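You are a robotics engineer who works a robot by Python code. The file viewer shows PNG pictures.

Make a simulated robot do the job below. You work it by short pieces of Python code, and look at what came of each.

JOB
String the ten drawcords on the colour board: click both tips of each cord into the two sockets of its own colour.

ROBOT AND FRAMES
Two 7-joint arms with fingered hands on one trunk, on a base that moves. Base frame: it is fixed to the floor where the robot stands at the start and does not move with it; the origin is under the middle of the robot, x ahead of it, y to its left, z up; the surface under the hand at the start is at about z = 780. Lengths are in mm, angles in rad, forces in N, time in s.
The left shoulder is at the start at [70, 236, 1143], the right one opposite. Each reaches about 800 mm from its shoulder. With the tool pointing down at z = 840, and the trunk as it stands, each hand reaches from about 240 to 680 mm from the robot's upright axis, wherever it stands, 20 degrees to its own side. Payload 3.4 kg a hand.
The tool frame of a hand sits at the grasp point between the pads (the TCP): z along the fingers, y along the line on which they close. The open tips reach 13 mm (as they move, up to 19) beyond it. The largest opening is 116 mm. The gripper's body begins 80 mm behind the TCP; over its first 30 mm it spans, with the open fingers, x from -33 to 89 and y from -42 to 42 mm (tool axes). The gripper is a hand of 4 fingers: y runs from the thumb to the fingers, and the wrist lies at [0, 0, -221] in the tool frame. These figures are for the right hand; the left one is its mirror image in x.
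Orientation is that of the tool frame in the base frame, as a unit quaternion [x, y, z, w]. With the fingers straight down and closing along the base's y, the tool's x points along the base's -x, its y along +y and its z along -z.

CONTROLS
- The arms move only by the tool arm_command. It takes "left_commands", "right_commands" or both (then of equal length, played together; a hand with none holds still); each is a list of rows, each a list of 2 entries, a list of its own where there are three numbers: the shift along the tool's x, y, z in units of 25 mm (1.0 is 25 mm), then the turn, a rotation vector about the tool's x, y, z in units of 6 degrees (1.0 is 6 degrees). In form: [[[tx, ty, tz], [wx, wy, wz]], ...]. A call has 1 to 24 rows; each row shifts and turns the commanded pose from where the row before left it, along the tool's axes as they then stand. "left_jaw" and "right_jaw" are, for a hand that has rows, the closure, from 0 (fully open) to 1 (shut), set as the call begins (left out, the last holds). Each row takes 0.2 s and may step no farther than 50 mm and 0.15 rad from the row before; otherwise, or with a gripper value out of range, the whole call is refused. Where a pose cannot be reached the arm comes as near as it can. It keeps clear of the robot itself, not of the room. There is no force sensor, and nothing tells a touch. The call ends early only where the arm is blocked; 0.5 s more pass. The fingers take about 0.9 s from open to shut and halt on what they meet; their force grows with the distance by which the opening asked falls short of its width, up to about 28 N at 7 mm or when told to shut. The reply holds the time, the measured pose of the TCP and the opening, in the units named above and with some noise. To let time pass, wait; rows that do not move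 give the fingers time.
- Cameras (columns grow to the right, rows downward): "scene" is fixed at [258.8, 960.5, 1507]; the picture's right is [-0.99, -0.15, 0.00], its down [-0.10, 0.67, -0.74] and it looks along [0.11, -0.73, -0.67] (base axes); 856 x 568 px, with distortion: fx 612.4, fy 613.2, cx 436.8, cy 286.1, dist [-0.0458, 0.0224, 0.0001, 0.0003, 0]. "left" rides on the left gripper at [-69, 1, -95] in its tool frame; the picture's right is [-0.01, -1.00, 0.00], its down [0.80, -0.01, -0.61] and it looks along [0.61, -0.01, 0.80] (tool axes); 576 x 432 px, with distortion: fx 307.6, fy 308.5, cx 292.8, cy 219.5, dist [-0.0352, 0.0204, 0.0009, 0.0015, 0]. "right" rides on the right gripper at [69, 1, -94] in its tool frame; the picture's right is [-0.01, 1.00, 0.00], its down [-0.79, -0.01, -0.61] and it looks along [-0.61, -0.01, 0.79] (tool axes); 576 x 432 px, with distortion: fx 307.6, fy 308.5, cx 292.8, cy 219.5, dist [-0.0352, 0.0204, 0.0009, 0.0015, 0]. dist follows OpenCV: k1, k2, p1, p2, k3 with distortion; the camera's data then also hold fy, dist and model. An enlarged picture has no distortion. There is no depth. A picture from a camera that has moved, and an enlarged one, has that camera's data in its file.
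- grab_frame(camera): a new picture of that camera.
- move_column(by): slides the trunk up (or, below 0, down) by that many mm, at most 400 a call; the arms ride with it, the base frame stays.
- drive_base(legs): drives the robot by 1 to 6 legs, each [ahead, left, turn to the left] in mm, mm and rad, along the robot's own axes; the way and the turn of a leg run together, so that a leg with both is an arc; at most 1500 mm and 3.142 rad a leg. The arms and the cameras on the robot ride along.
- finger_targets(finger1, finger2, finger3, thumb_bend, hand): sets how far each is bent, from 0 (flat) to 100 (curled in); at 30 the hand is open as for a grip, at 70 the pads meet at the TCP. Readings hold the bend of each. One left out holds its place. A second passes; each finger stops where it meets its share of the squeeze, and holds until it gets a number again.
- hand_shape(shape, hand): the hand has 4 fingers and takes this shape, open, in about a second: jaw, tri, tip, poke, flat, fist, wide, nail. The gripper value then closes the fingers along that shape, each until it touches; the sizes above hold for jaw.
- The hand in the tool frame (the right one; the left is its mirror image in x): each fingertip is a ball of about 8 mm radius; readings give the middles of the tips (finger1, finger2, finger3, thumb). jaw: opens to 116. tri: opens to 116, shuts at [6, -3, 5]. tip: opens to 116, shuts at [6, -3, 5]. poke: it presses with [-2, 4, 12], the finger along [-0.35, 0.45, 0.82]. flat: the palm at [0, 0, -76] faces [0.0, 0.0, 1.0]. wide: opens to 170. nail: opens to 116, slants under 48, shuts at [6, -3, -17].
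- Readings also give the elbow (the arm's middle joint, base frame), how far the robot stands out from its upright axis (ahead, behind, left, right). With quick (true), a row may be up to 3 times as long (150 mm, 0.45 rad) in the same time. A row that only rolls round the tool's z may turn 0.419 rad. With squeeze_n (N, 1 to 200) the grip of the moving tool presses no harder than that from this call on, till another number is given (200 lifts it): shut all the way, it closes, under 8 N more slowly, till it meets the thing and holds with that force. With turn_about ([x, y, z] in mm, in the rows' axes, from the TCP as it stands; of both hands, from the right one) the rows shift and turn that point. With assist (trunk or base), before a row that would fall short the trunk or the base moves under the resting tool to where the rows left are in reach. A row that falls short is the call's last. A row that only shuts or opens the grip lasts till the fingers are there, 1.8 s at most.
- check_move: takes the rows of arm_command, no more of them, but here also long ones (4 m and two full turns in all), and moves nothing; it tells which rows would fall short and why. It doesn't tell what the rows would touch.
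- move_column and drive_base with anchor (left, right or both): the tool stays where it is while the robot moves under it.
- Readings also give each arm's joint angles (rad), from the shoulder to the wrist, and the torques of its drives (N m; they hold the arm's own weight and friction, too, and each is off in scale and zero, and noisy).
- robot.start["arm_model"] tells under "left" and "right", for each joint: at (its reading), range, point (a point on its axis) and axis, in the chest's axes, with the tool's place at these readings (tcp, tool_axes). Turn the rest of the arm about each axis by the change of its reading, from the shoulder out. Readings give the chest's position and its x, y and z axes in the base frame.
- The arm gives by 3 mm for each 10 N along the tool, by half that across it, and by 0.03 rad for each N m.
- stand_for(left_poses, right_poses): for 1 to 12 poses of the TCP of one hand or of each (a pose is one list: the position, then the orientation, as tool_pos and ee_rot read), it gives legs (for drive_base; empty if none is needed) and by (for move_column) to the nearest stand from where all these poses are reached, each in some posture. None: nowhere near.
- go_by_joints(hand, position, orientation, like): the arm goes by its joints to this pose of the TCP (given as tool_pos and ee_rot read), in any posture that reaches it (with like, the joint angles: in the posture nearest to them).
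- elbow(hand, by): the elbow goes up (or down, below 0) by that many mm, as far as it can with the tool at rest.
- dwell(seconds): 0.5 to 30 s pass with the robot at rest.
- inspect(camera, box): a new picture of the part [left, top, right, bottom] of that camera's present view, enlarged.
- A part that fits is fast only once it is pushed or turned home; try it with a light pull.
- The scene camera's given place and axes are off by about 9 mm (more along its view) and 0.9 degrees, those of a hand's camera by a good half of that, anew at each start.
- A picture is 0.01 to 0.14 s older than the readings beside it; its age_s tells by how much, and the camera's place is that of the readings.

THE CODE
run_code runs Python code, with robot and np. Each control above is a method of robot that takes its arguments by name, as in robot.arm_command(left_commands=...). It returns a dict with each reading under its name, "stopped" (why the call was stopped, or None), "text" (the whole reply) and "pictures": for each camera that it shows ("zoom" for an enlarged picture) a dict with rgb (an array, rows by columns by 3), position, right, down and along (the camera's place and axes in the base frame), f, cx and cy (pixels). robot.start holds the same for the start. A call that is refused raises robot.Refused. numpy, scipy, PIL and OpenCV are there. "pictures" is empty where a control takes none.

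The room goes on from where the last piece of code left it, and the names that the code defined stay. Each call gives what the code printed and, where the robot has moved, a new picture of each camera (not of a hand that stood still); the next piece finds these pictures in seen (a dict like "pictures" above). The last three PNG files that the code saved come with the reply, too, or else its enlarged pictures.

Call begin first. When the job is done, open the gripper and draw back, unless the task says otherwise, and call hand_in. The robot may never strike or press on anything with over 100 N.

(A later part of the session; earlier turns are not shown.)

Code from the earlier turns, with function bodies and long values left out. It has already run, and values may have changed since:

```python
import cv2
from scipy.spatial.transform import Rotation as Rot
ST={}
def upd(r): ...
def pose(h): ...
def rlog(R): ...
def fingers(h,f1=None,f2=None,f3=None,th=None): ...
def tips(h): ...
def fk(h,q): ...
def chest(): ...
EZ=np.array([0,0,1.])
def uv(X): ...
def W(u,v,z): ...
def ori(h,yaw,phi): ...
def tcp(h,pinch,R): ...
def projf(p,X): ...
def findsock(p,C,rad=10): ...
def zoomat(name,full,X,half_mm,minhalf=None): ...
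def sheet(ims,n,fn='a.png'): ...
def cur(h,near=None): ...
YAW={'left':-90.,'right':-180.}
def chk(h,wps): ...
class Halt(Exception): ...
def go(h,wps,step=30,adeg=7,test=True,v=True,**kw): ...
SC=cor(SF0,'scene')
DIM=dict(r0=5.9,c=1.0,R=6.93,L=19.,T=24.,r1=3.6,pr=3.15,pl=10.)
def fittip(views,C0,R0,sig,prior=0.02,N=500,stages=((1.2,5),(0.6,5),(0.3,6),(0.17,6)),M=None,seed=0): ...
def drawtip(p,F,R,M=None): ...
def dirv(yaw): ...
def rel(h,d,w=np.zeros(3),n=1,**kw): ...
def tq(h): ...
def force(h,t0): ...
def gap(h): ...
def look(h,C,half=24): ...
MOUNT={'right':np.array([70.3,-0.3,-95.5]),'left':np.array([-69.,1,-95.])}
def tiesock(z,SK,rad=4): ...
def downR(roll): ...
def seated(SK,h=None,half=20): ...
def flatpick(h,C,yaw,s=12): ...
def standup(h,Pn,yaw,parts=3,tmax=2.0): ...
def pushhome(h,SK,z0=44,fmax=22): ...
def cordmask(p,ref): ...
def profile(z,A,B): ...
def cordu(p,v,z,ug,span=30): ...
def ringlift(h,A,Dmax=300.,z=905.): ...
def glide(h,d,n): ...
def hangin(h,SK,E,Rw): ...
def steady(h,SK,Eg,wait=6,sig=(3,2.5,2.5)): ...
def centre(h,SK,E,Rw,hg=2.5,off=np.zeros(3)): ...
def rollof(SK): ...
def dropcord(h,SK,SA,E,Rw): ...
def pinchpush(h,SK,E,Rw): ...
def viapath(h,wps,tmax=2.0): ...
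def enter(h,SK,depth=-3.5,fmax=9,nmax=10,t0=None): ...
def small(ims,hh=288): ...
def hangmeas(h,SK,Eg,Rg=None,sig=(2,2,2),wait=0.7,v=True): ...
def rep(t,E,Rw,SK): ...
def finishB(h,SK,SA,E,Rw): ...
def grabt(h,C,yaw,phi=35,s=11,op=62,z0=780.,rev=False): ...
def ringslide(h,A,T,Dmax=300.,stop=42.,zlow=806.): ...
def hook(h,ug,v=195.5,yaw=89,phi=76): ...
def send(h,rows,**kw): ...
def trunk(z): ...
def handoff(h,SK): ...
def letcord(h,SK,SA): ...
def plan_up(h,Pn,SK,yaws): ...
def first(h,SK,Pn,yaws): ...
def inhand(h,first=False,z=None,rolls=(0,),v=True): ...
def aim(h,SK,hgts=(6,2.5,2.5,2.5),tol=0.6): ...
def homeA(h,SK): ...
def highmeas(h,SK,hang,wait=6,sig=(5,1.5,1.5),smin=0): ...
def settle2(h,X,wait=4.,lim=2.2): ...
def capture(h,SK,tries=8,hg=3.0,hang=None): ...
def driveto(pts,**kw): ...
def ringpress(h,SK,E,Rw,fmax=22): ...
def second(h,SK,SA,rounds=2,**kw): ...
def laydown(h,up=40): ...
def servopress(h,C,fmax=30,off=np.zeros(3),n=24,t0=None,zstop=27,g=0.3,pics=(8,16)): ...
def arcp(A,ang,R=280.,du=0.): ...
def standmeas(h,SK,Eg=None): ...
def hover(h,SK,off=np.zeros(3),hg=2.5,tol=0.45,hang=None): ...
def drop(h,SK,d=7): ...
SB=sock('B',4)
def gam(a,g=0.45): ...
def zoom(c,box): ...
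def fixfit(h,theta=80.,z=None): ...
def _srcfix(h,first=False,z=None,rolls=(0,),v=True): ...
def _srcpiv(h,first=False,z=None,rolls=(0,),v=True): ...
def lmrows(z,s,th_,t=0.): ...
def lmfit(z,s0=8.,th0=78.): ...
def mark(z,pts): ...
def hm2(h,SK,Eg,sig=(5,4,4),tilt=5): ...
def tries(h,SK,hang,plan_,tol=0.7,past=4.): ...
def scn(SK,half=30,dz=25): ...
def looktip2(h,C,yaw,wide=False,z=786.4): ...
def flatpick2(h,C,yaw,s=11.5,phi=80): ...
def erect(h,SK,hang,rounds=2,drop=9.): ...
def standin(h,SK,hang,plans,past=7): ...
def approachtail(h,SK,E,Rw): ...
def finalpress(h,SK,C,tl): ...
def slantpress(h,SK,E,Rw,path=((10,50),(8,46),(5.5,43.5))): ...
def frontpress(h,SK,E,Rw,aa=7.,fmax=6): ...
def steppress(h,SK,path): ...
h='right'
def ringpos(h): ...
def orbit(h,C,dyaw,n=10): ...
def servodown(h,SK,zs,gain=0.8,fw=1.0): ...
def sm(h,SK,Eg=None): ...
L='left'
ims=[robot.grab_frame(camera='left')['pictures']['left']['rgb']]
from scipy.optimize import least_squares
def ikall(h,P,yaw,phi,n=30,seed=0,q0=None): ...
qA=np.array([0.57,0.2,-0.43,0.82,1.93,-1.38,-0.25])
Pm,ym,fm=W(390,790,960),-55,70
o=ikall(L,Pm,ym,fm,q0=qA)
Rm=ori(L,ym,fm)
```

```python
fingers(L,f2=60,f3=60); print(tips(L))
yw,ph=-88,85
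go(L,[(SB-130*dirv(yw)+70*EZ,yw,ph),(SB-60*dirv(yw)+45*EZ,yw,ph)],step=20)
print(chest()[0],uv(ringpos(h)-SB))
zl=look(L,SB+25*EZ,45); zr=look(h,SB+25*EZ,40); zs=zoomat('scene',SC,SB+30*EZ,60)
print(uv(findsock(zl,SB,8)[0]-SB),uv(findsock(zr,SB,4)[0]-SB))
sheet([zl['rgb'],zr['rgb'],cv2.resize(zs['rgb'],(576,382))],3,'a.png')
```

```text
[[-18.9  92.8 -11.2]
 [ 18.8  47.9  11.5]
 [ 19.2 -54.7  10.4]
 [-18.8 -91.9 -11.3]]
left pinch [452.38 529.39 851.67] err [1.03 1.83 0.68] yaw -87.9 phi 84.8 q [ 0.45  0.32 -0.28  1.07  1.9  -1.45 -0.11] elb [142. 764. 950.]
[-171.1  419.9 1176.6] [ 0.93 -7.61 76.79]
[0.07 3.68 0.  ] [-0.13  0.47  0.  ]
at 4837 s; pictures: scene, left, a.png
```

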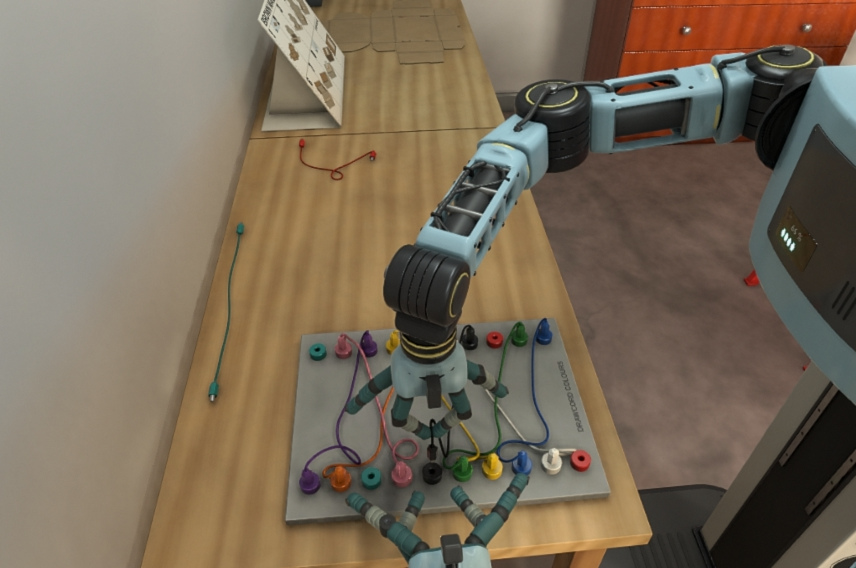

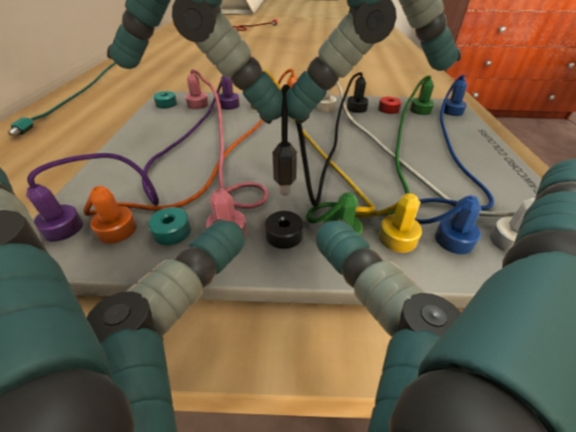

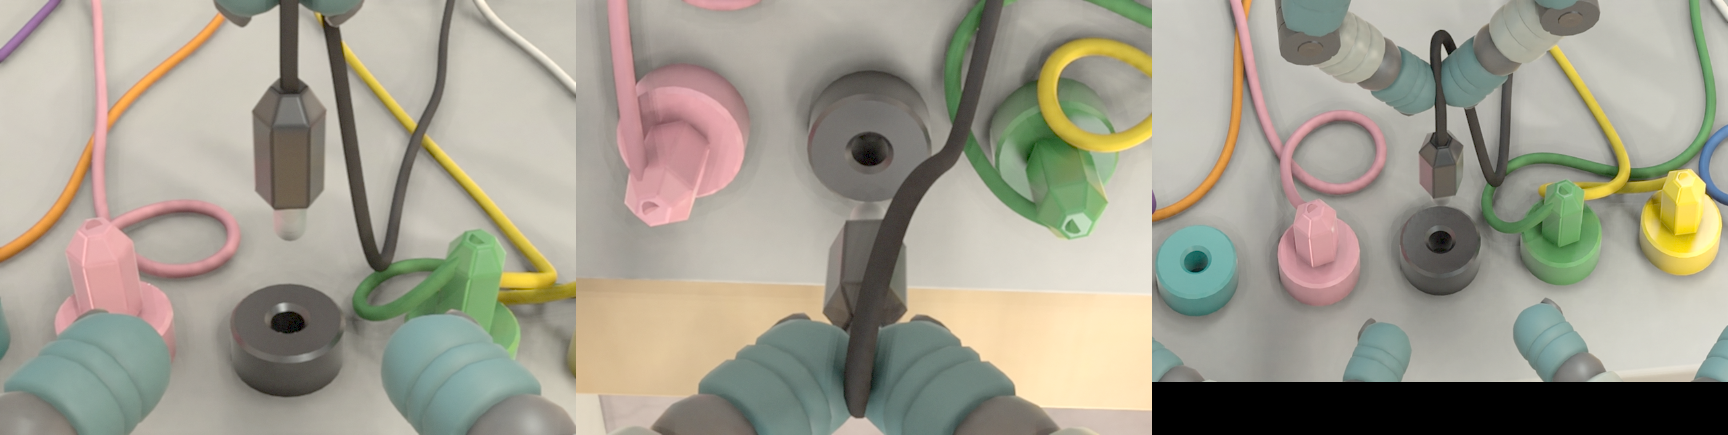

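```python
L='left'
def two(SK,X,half=26):
    a1,o1,s1=tiesock(look('right',(X+SK)/2+4*EZ,half+4),SK); a2,o2,s2=tiesock(look('left',(X+SK)/2+4*EZ,half+4),SK,6)
    return a1,a2,o1,o2
def tip2(SK,Eg,sig=(3,2.5,2.5,10,5,5),R0=None,half=26):
    a1,a2,o1,o2=two(SK,Eg+20*EZ,half); best=None
    for k,ro in enumerate((0,20,40)):
        o=fittip([a1,a2],Eg+20*EZ,downR(ro),list(sig),prior=0.01,N=300,stages=((1.2,4),(0.8,4),(0.4,4),(0.2,5)),seed=k)
        if best is None or o[2]>best[2]: best=o
    F,Rw,sc,mu=best; E=F+10*Rw[:,0]
    print('  pin',uv(E-SK).round(1),'axis',uv(Rw[:,0])[:2],'sc %.2f'%sc,'ties',o1,o2)
    return E,Rw,sc,a1,a2
def balls(p,off=np.zeros(3),im=None):
    im=p['rgb'].copy() if im is None else im; P,R=pose(L)
    for t in tips(L)[1:3]:
        X=P+R@t+off; c=projf(p,X); r=8*p['f']/np.linalg.norm(X-p['position'])
        cv2.circle(im,(int(c[0]*8),int(c[1]*8)),int(r*8),(255,0,0),1,cv2.LINE_AA,3); cv2.circle(im,(int(c[0]*8),int(c[1]*8)),16,(255,0,0),-1,cv2.LINE_AA,3)
    return im
fingers(L,f2=63,f3=63); print(tips(L)[1:3],gap(L))
E,Rw,sc,a1,a2=tip2(SB,SB+22*EZ)
G=E-19*Rw[:,0]
glide(L,G-22*dirv(YAW[L])-ringpos(L),10); glide(L,G-ringpos(L),8)
E,Rw,sc,a1,a2=tip2(SB,E); print(uv(ringpos(L)-SB),uv(E-19*Rw[:,0]-SB))
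F=E-10*Rw[:,0]
sheet([balls(a1,im=drawtip(a1,F,Rw)),balls(a2,im=drawtip(a2,F,Rw))],2,'a.png')
```

```text
[[ 19.1  18.4   4.4]
 [ 19.4 -18.2   5. ]] 36.599999999999994
  pin [-0.5 -0.3 23.1] axis [-0.    0.01] sc 5.90 ties [-0.26  0.67] [-0.01  3.35]
  pin [-0.4 -1.5 23.1] axis [-0.   -0.04] sc 5.89 ties [-0.21  0.57] [0.26 3.03]
[-0.61 -0.32 41.57] [-0.34 -0.77 42.11]
at 4842 s; pictures: scene, left, a.png
```

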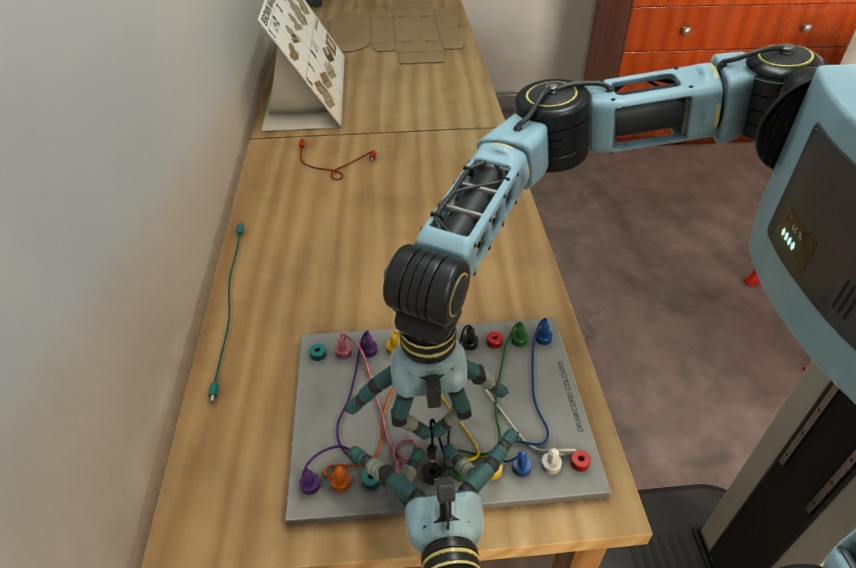

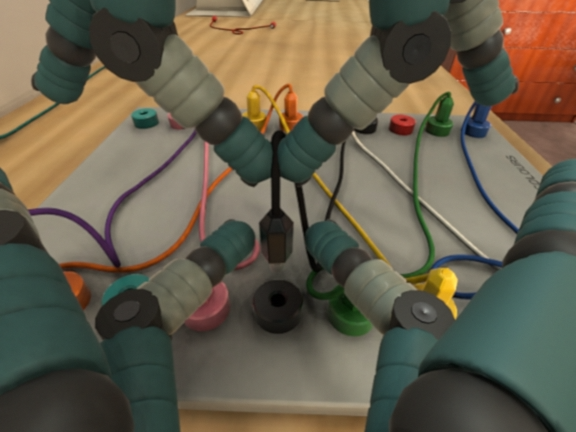

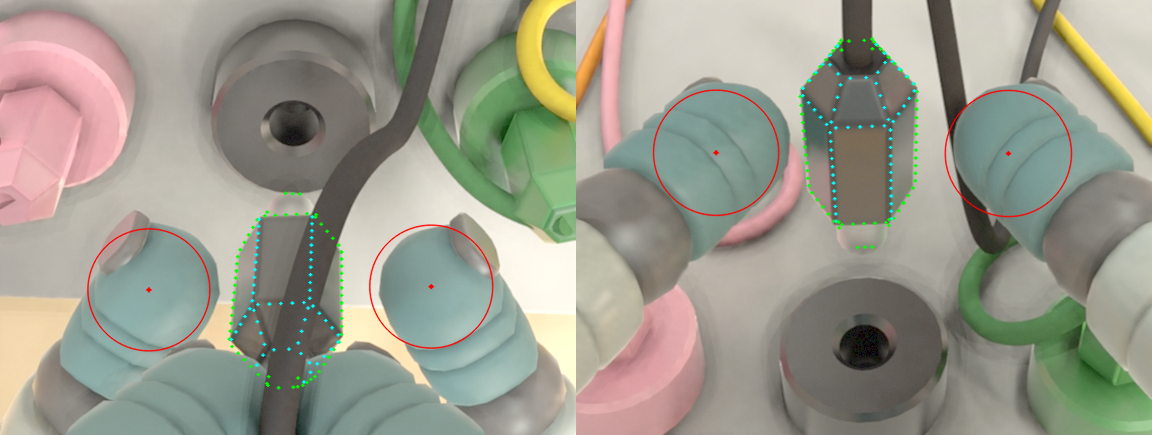

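```python
LB=W(-0.8,-0.3,0.5)-W(0,0,0)
upd(robot.dwell(seconds=4)); E,Rw,sc,a1,a2=tip2(SB,E)
G=E-22*Rw[:,0]; glide(L,G-(ringpos(L)+LB),6); print(uv(ringpos(L)+LB-G))
fingers(L,f2=66,f3=66); print(gap(L)); fingers(L,f2=72,f3=72); print(gap(L)); fingers(L,f2=74,f3=74); print(gap(L),tips(L)[1:3])
E,Rw,sc,a1,a2=tip2(SB,E,sig=(2,2,2,10,8,8)); print(uv(ringpos(L)+LB-SB),uv(E-22*Rw[:,0]-SB))
F=E-10*Rw[:,0]
sheet([balls(a1,LB,im=drawtip(a1,F,Rw)),balls(a2,LB,im=drawtip(a2,F,Rw))],2,'a.png')
```

```text
pin [-0.6 -1.3 23. ] axis [-0.01 -0.04] sc 5.80 ties [-0.19  0.56] [0.09 3.34]
[-0.55 -0.55 -0.5 ]
28.299999999999997
25.7
24.0 [[ 19.1  10.9   4.9]
 [ 18.6 -13.1   5.7]]
  pin [-1.2 -1.6 23.1] axis [ 0.01 -0.04] sc 4.83 ties [-0.21  0.57] [-0.6   2.73]
[-1.98 -1.32 44.42] [-1.37 -0.69 45.05]
at 4850 s; pictures: scene, a.png
```

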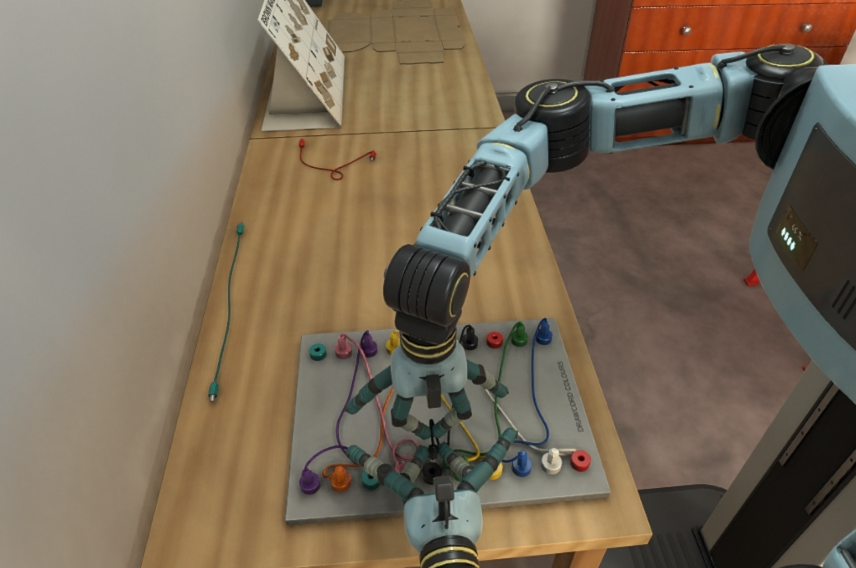

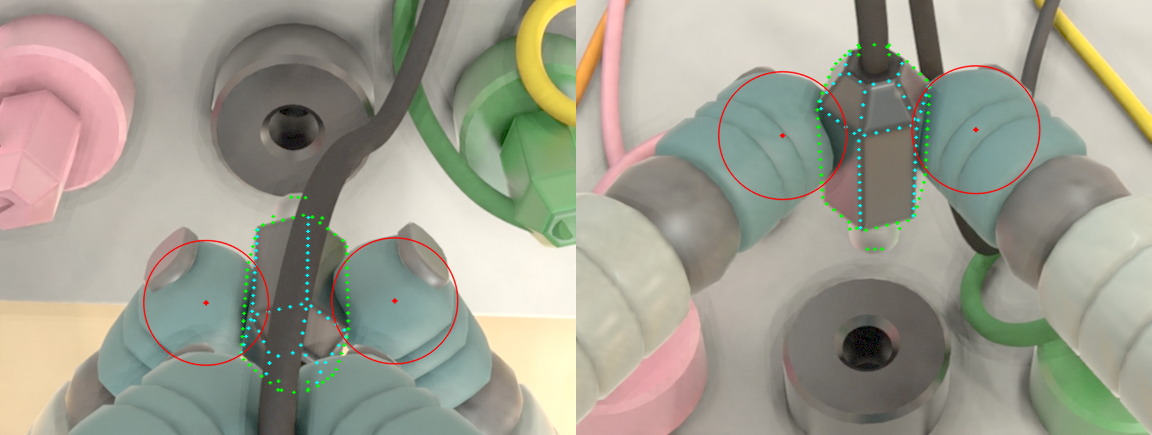

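```python
upd(robot.move_column(by=-16)); print(uv(ringpos(L)+LB-SB),uv(ringpos(h)-SB))
E=E-16*EZ
for k in range(5):
    E,Rw,sc,a1,a2=tip2(SB,E,sig=(1.5,1.5,1.5,10,4,4),half=20); e=E-(SB+1.5*EZ)
    if np.linalg.norm(e[:2])<0.4 and abs(e[2])<1: break
    glide(L,-0.9*e,5); E=E-0.9*e
F=E-10*Rw[:,0]
sheet([drawtip(a1,F,Rw),drawtip(a2,F,Rw)],2,'a.png')
```

```text
[-2.39 -0.08 28.82] [ 0.6  -6.49 61.42]
  pin [-1.4 -1.1  7.3] axis [ 0.   -0.03] sc 4.65 ties [-0.23  1.69] [-1.07  3.89]
  pin [0.7 0.3 3.2] axis [0.01 0.02] sc 4.91 ties [-0.01  0.6 ] [-0.24  3.43]
  pin [-0.1  2.   3.2] axis [0.  0.1] sc 4.98 ties [0.03 0.43] [-1.39  3.37]
  pin [-0.3 -0.1  1.2] axis [0.   0.11] sc 4.19 ties [-4.26 -0.19] [-0.45  3.99]
at 4860 s; pictures: scene, right, left, a.png
```

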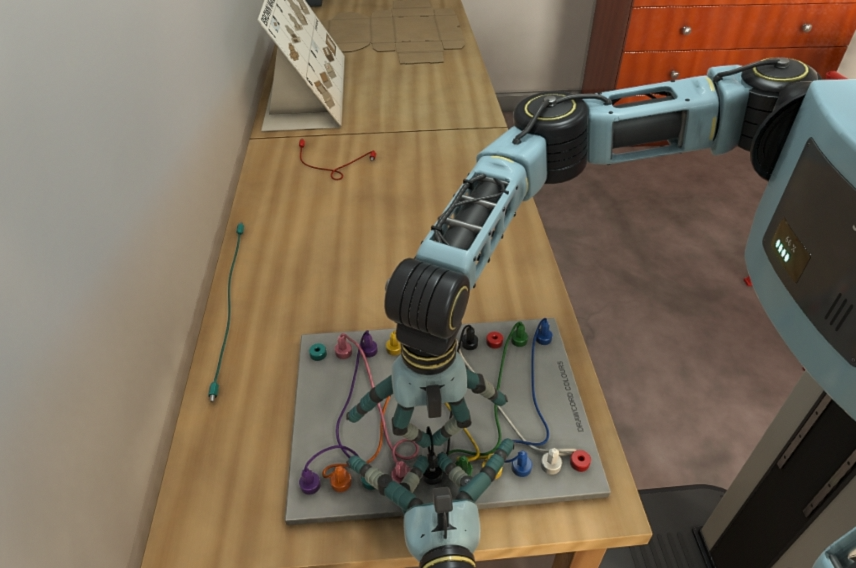

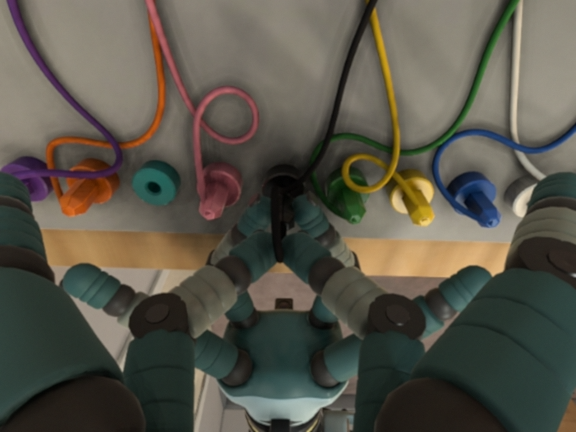

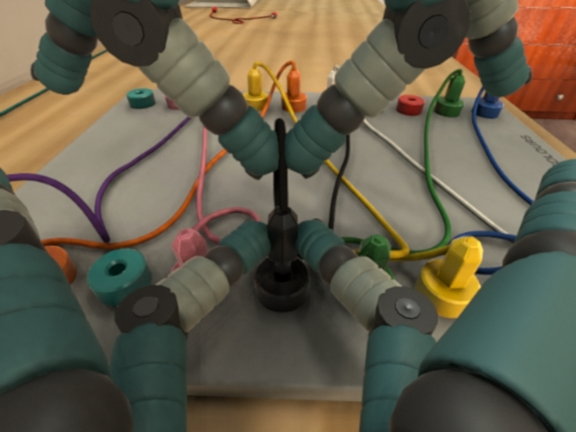

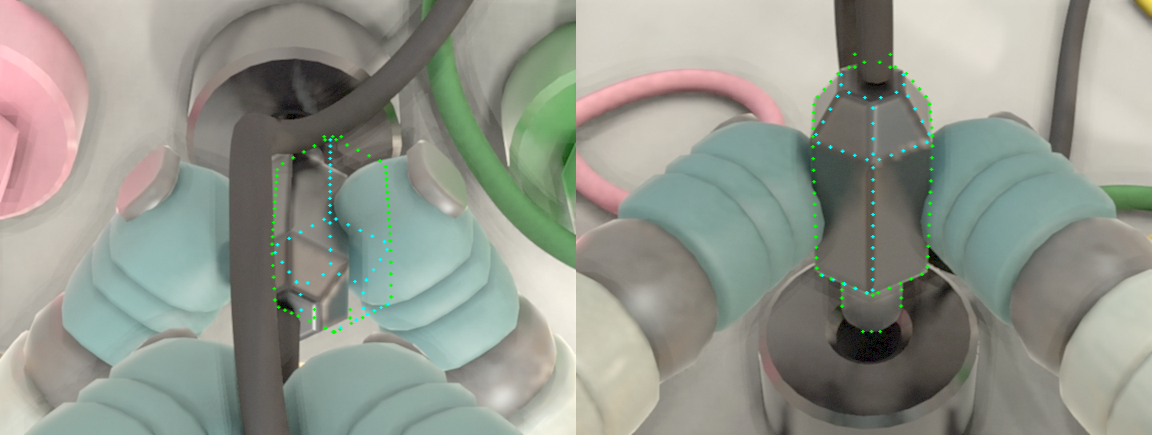

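```python
TIE={'right':W(0,0.5,0)-W(0,0,0),'left':W(-0.5,3.5,0)-W(0,0,0)}
def tiek(hh,z,SK,rad=4,keep=False):
    C,sc=findsock(z,SK+TIE[hh],rad if not keep else 1.2)
    if np.linalg.norm(C-SK-TIE[hh])>2.0 and keep: C=SK+TIE[hh]
    TIE[hh]=C-SK if not keep else 0.5*(TIE[hh]+C-SK)
    q=dict(z); q['position']=np.array(z['position'])-(C-SK); return q,uv(C-SK)[:2]
KEEP={'k':True}
def two(SK,X,half=26):
    a1,o1=tiek('right',look('right',(X+SK)/2+4*EZ,half+4),SK,4,KEEP['k']); a2,o2=tiek('left',look('left',(X+SK)/2+4*EZ,half+4),SK,5,KEEP['k'])
    return a1,a2,o1,o2
def show2(E,Rw,a1,a2,name='a.png'):
    F=E-10*Rw[:,0]; sheet([drawtip(a1,F,Rw),drawtip(a2,F,Rw)],2,name)
glide(h,W(0,5,-2)-W(0,0,0),8)
E,Rw,sc,a1,a2=tip2(SB,E,sig=(1.5,1.5,1.5,10,4,4),half=20); print(uv(ringpos(L)+LB-SB),uv(E-22*Rw[:,0]-SB),gap(L)); show2(E,Rw,a1,a2)
```

```text
pin [-0.7 -0.4  2. ] axis [-0.01  0.06] sc 4.92 ties [-1.6  0.7] [-0.58  4.01]
[-1.22 -0.67 20.41] [-0.54 -1.7  23.98] 24.0
at 4864 s; pictures: scene, right, a.png
```

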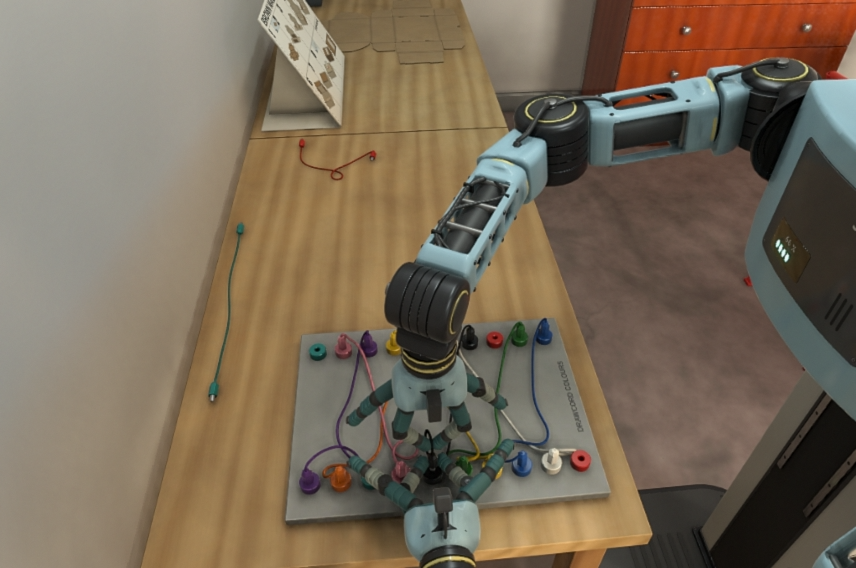

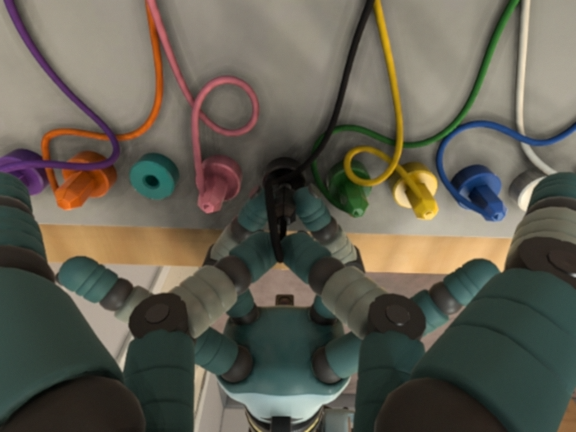

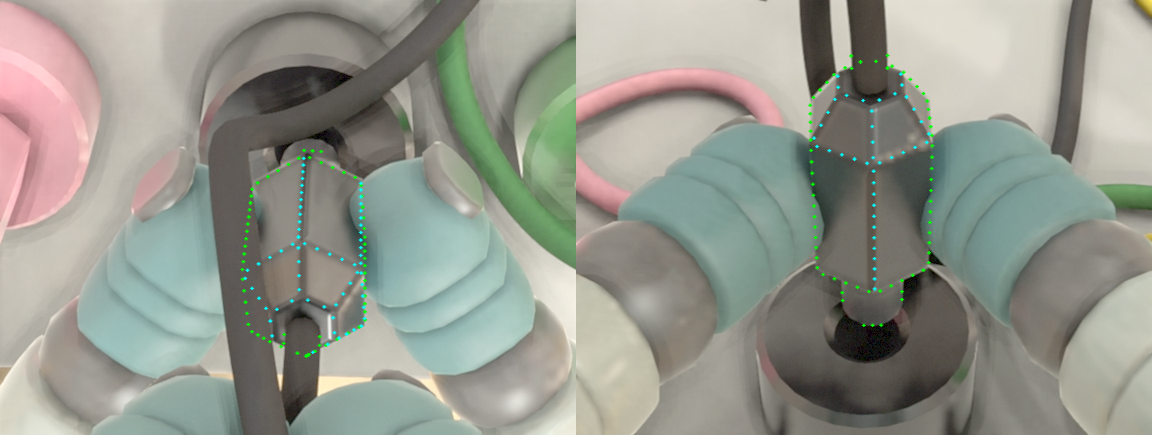

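```python
glide(L,W(0.7,0.8,0)-W(0,0,0),4); rel(L,-0.5*EZ); t0=tq(L); log=[]; ims=[]
for k in range(14):
    rel(L,-1.3*EZ); f=force(L,t0); rp=uv(ringpos(L)+LB-SB); log.append((rp[2],-f[2],f[0],f[1]))
    if k in (2,5): ims.append(look(L,SB+12*EZ,22)['rgb'])
    if -f[2]>12 or rp[2]<8.5: break
print(' '.join('%.1f/%.0f(%.0f,%.0f)'%l for l in log),gap(L))
E,Rw,sc,a1,a2=tip2(SB,SB-5*EZ,sig=(3.5,1,1,10,4,4),half=20); F=E-10*Rw[:,0]
sheet(ims+[drawtip(a1,F,Rw),drawtip(a2,F,Rw)],2,'a.png')
```

```text
18.2/2(1,0) 19.1/3(2,-2) 17.1/4(-1,-0) 16.8/3(1,-2) 14.7/4(2,-2) 13.3/5(2,-2) 13.1/4(2,-1) 11.6/5(2,-2) 9.7/5(2,-1) 9.6/4(2,-1) 7.1/2(2,-2) 17.7
  pin [0.3 2.2 1.8] axis [-0.   -0.04] sc 4.86 ties [0.18 1.94] [-0.52  2.95]
at 4876 s; pictures: scene, left, a.png
```

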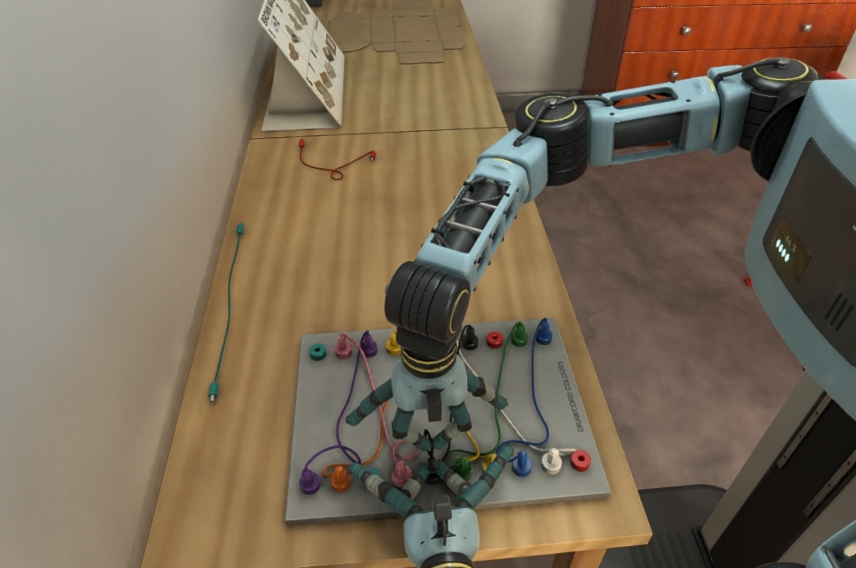

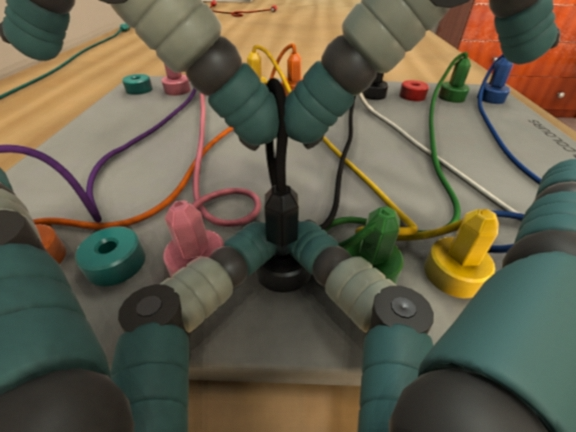

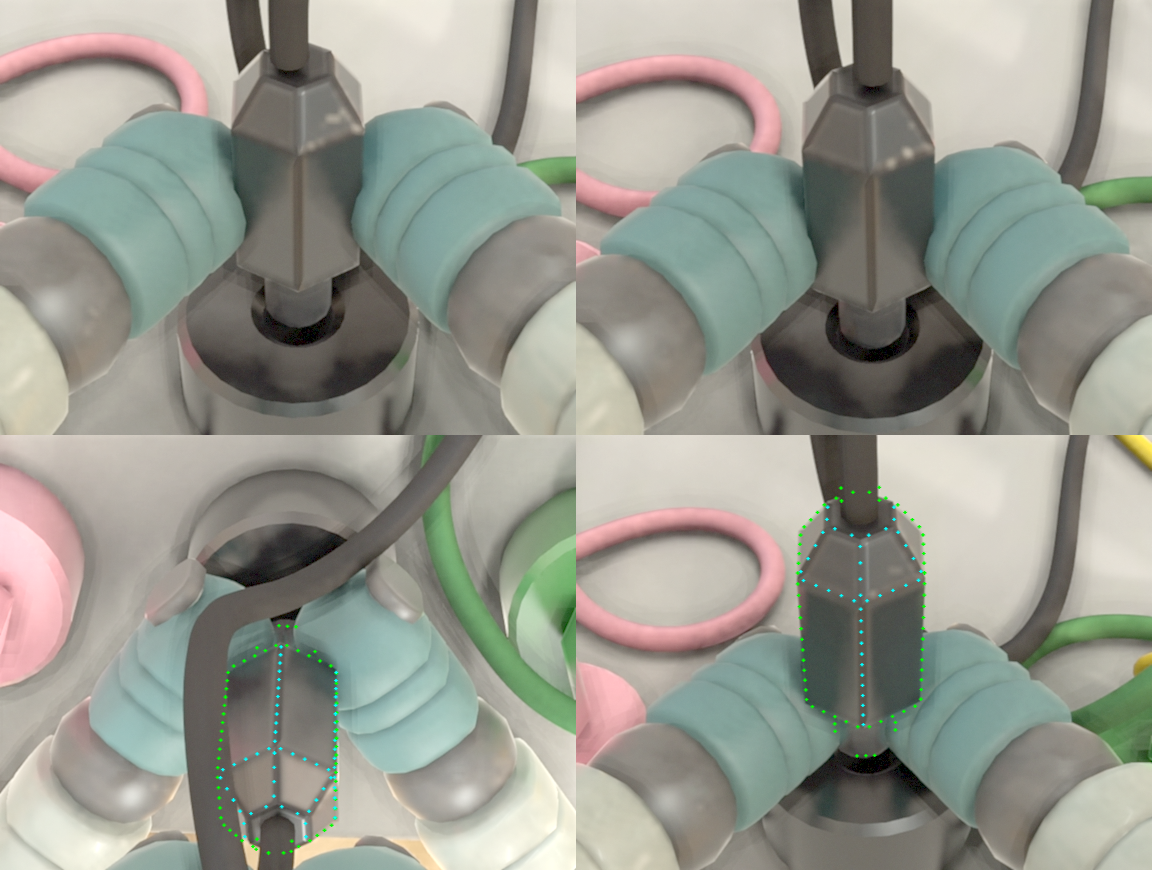

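```python
fingers(L,f2=65,f3=65); print(gap(L),gap(h),uv(ringpos(h)-SB))
glide(L,SB+26*EZ-(ringpos(L)+LB),8)
print(DIM)
E,Rw,sc,a1,a2=tip2(SB,SB+2*EZ,sig=(3,2,2,10,6,6),half=22); show2(E,Rw,a1,a2)
```

```text
26.799999999999997 14.600000000000001 [ 1.9  -1.12 58.71]
{'r0': 5.9, 'c': 1.0, 'R': 6.93, 'L': 19.0, 'T': 24.0, 'r1': 3.6, 'pr': 3.4, 'pl': 10.0}
  pin [-0.1  0.7  0.8] axis [ 0.01 -0.01] sc 5.40 ties [0.35 1.93] [0.25 2.51]
at 4879 s; pictures: scene, left, a.png
```

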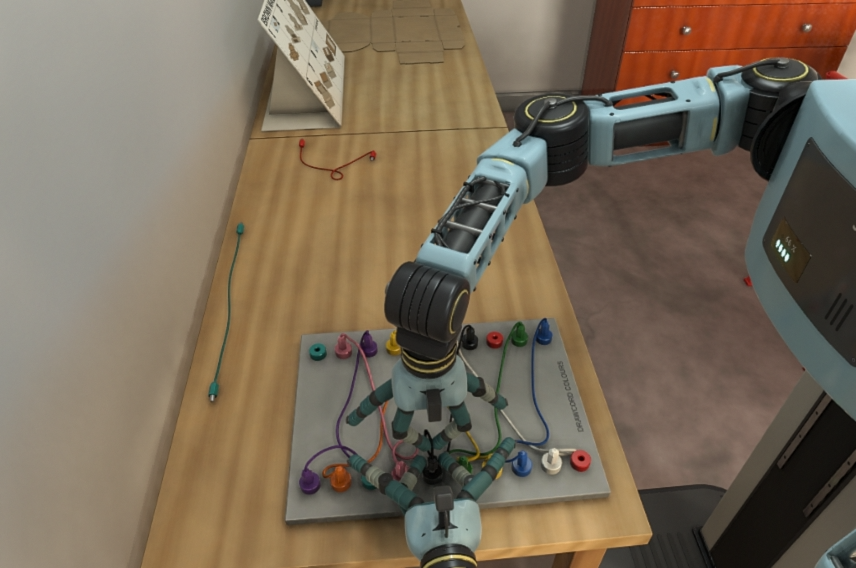

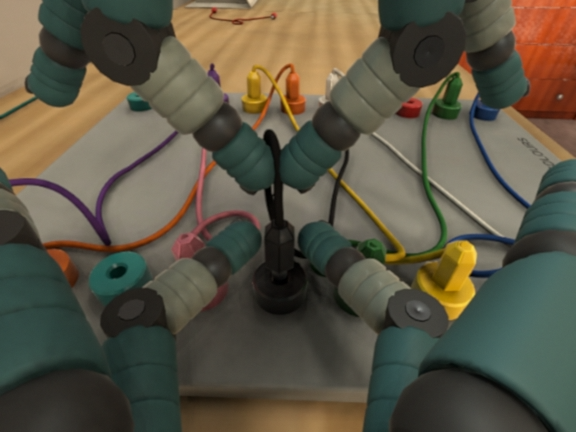

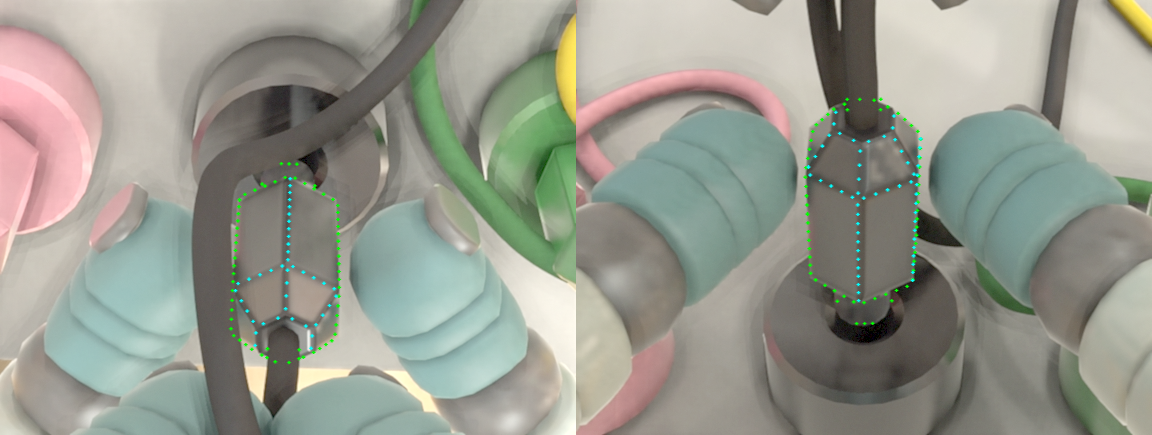

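```python
def both(dl,dr,n=2):
    rows={}
    for hh,d in (('left',dl),('right',dr)):
        R=pose(hh)[1]; rows[hh+'_commands']=[[[float(x) for x in R.T@np.array(d)/n/25],[0.,0.,0.]] for _ in range(n)]
    r=upd(robot.arm_command(**rows))
    if r['stopped']: raise Halt(r['stopped'])
G=E-23*Rw[:,0]; glide(L,G-(ringpos(L)+LB),5); print(uv(ringpos(L)+LB-G))
fingers(L,f2=72,f3=72); fingers(L,f2=74,f3=74); print(gap(L))
glide(h,W(0,-2,-4)-W(0,0,0),5)
E,Rw,sc,a1,a2=tip2(SB,E,sig=(1.5,1.5,1.5,10,4,4),half=20)
e=E-SB; e[2]=0
if np.linalg.norm(e)>0.6: glide(L,-e,4)
t0=tq(L); ims=[]
for k in range(8):
    both(-1.3*EZ,-1.3*EZ); f=force(L,t0); E,Rw,sc,a1,a2=tip2(SB,E-1.0*EZ,sig=(1.5,1,1,10,3,3),half=20)
    print('   pinch',uv(ringpos(L)+LB-SB).round(1),'ring',uv(ringpos(h)-SB).round(1),'f',f.round(0),'gap %.1f'%gap(L))
    if -f[2]>10 or (E-SB)[2]<-4.5 or (ringpos(L)-E)[2]<17: break
show2(E,Rw,a1,a2)
```

```text
[-1.02  0.62 -1.32]
23.0
  pin [-1.5  0.4 -1. ] axis [-0.01 -0.01] sc 4.82 ties [-1.55  0.93] [-0.14  2.93]
  pin [ 0.2 -0.7 -0.1] axis [-0.01 -0.  ] sc 4.96 ties [-0.72  1.02] [-0.71  2.87]
   pinch [-0.9 -1.5 23.5] ring [ 1.7 -4.  53.8] f [0. 0. 0.] gap 23.0
  pin [-0.3 -0.1 -1.5] axis [-0.01  0.02] sc 5.07 ties [-1.37  1.51] [-1.62  4.38]
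   pinch [-1.7  0.6 22. ] ring [ 0.3 -3.3 51.6] f [ 1. -0. -1.] gap 22.7
  pin [-0.1 -0.  -2.4] axis [-0.01  0.01] sc 5.13 ties [0.43 0.93] [-1.23  2.97]
   pinch [-1.2 -1.3 20.3] ring [ 1.9 -4.  51.3] f [ 0.  2. -1.] gap 22.7
  pin [ 2.1 -0.3 -3.3] axis [ 0.03 -0.05] sc 4.14 ties [-0.5   0.47] [-1.13  3.31]
   pinch [ 0.9  0.2 19.5] ring [ 0.8 -3.7 49.8] f [ 1.  1. -2.] gap 22.7
  pin [-0.1 -0.1 -3.9] axis [-0.    0.04] sc 5.09 ties [-0.06 -0.11] [-0.48  2.94]
   pinch [-0.5 -1.9 18.6] ring [ 1.6 -3.7 48. ] f [ 2. -1. -3.] gap 22.7
  pin [-0.2 -0.1 -4. ] axis [-0.01  0.03] sc 5.04 ties [-0.37  0.94] [-0.44  2.68]
   pinch [-0.6 -1.7 18.8] ring [ 1.  -3.2 47.9] f [ 2. -0. -4.] gap 22.7
  pin [-0.4 -0.2 -4.8] axis [-0.01  0.03] sc 5.02 ties [-1.09  1.05] [0.01 3.5 ]
   pinch [-0.  -1.2 17.6] ring [ 1.  -3.3 46.8] f [ 1.  1. -4.] gap 22.7
at 4890 s; pictures: scene, right, left, a.png
```

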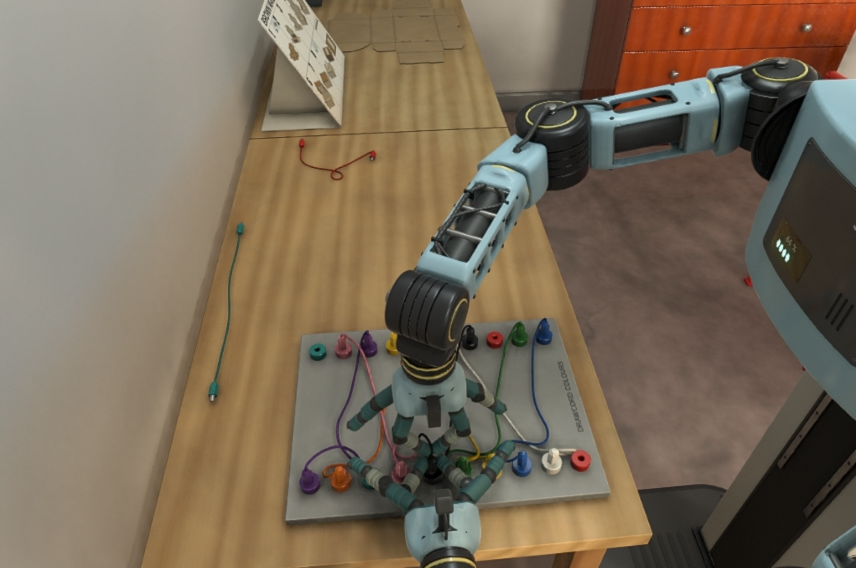

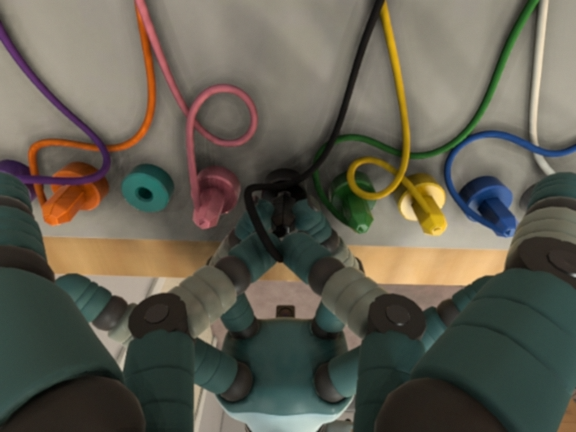

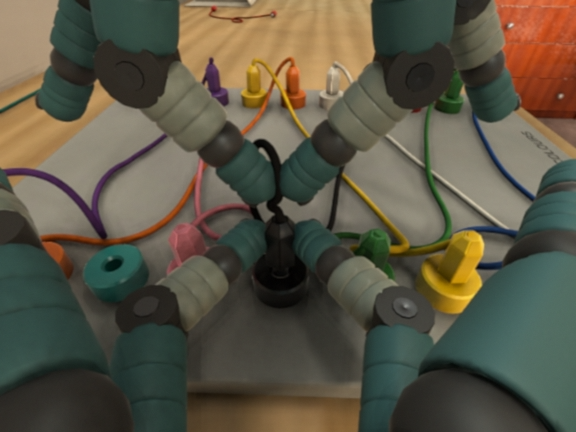

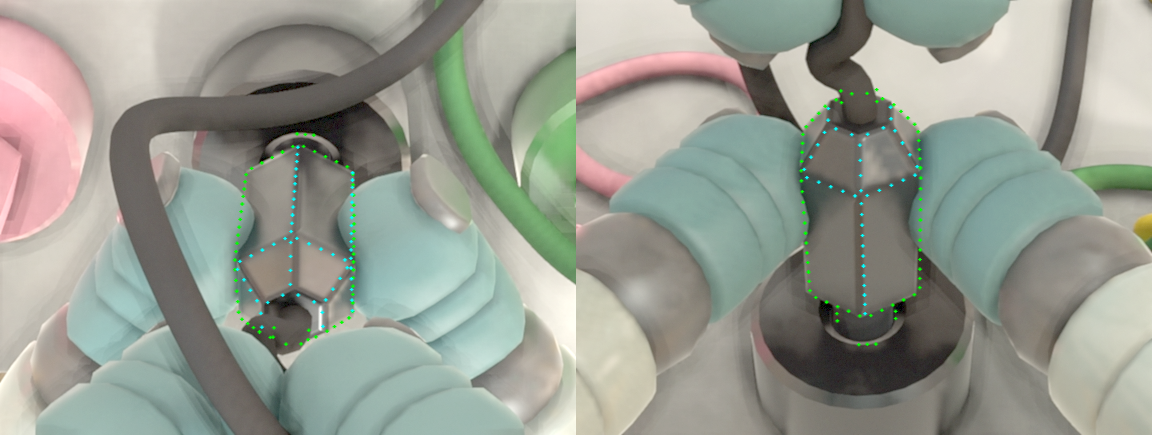

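```python
fingers(h,f2=60,f3=60); upd(robot.dwell(seconds=0.5)); glide(h,25*EZ,8)
E,Rw,sc,a1,a2=tip2(SB,E,sig=(1.5,1,1,10,3,3),half=24); im0=[a1['rgb'],a2['rgb']]
for k in range(6):
    rel(L,-1.3*EZ); f=force(L,t0); E,Rw,sc,a1,a2=tip2(SB,E-0.7*EZ,sig=(1.5,1,1,10,3,3),half=20)
    print('   pinch',uv(ringpos(L)+LB-SB).round(1),'f',f.round(0),'gap %.1f'%gap(L))
    if -f[2]>14 or (E-SB)[2]<-9.3 or (ringpos(L)-SB)[2]<10: break
F=E-10*Rw[:,0]; sheet(im0+[drawtip(a1,F,Rw),drawtip(a2,F,Rw)],2,'a.png')
```

```text
pin [-0.   0.1 -5. ] axis [-0.01  0.04] sc 4.92 ties [-0.93  0.67] [0.02 3.28]
  pin [ 0.  -0.1 -5.7] axis [-0.01  0.05] sc 4.72 ties [-0.83  1.16] [0.03 3.78]
   pinch [ 0.1 -1.4 15.9] f [ 2. -0. -7.] gap 22.7
  pin [-0.3 -0.1 -5.9] axis [-0.02  0.06] sc 4.76 ties [-0.83  1.1 ] [-0.31  2.36]
   pinch [-0.2 -2.1 16.3] f [ 2.  0. -7.] gap 22.7
  pin [ 0.  -0.1 -6.6] axis [-0.02  0.01] sc 4.48 ties [-0.87  0.94] [-1.35  3.83]
   pinch [-1.1 -0.2 12.7] f [-0.  2. -3.] gap 22.7
  pin [ 1.2  0.6 -6.3] axis [-0.04  0.04] sc 4.12 ties [-0.89  1.22] [-0.77  3.38]
   pinch [ 1.5 -0.9 12.6] f [ 1. -0. -6.] gap 22.7
  pin [-0.3  0.3 -7. ] axis [-0.02  0.07] sc 4.68 ties [-0.78  0.87] [-0.2   4.08]
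   pinch [ 0.   0.3 12.6] f [ 1. -0. -6.] gap 22.7
  pin [-0.5  0.1 -8.3] axis [-0.03  0.04] sc 4.65 ties [-0.76  1.01] [-0.3   2.98]
   pinch [-0.1 -1.  10. ] f [ 2. -0. -6.] gap 22.7
at 4898 s; pictures: scene, right, left, a.png
```

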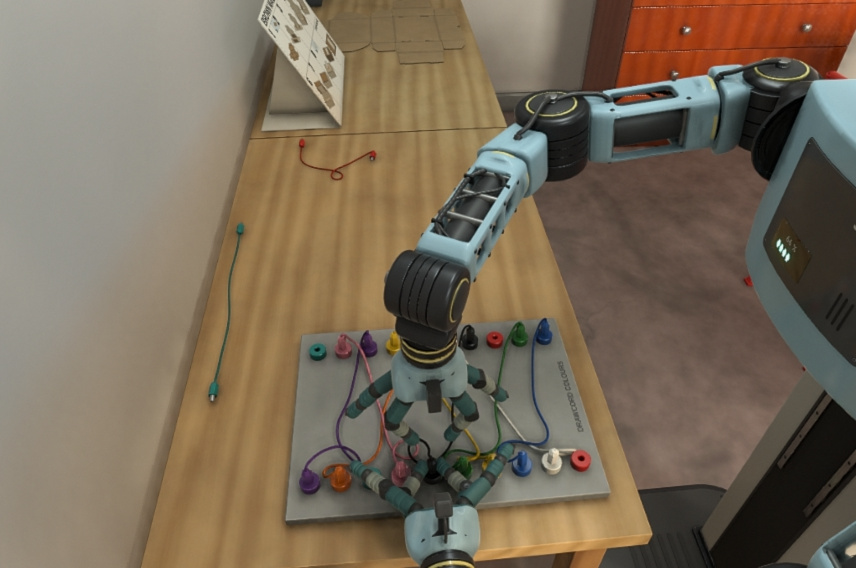

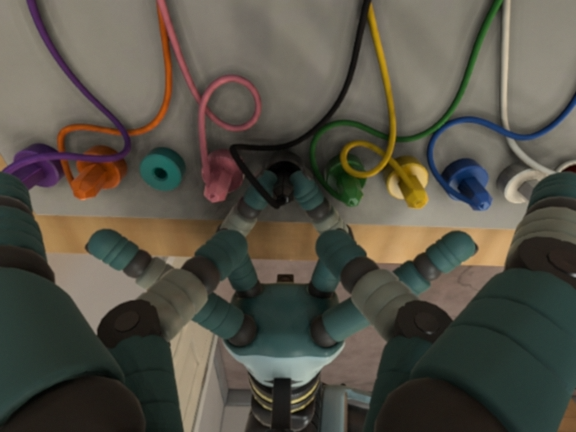

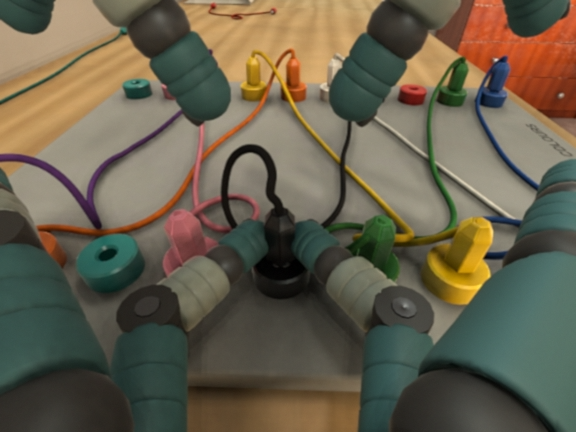

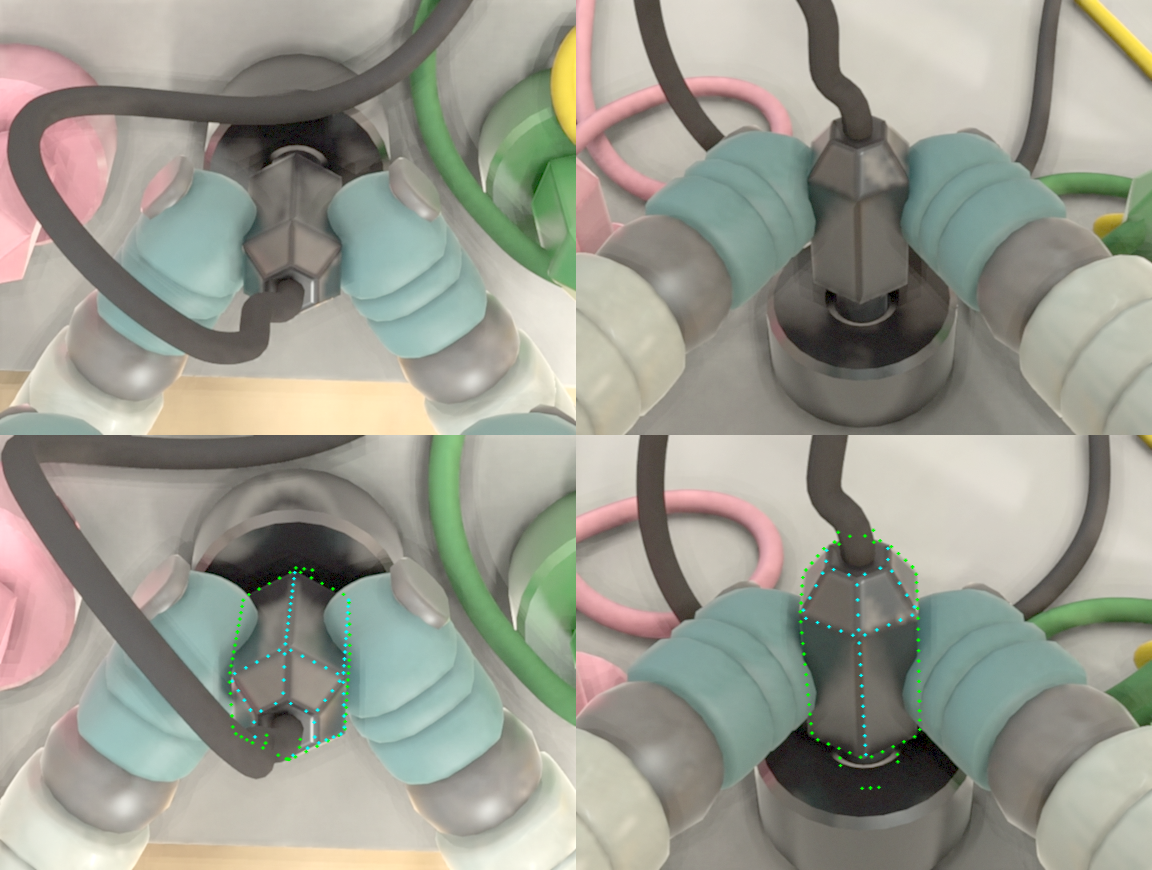

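```python
fingers(L,f2=64,f3=64); glide(L,-40*dirv(YAW[L])+10*EZ,8); glide(L,-25*dirv(YAW[L]),5)
i0=look(L,SB+12*EZ,24)['rgb']
log,i1=pushhome(h,SB,z0=42)
d1,i2=seated(SB,h); i3=look(L,SB+12*EZ,24)['rgb']
sheet([i0,i1,i3],3,'a.png')
```

```text
socket fit off [ 0.57 -3.84  0.  ]
 press 38.5/0 38.0/1 35.3/2 35.5/4 33.8/6 32.1/7 29.6/9 30.6/12 30.2/16 29.8/16 29.9/21 29.4/23 gap 11.1
 shoulder-socket [-0.11 -0.13 -0.54] axis [ 0.01  0.   -1.  ] sc 4.63
at 4915 s; pictures: scene, right, left, a.png
```

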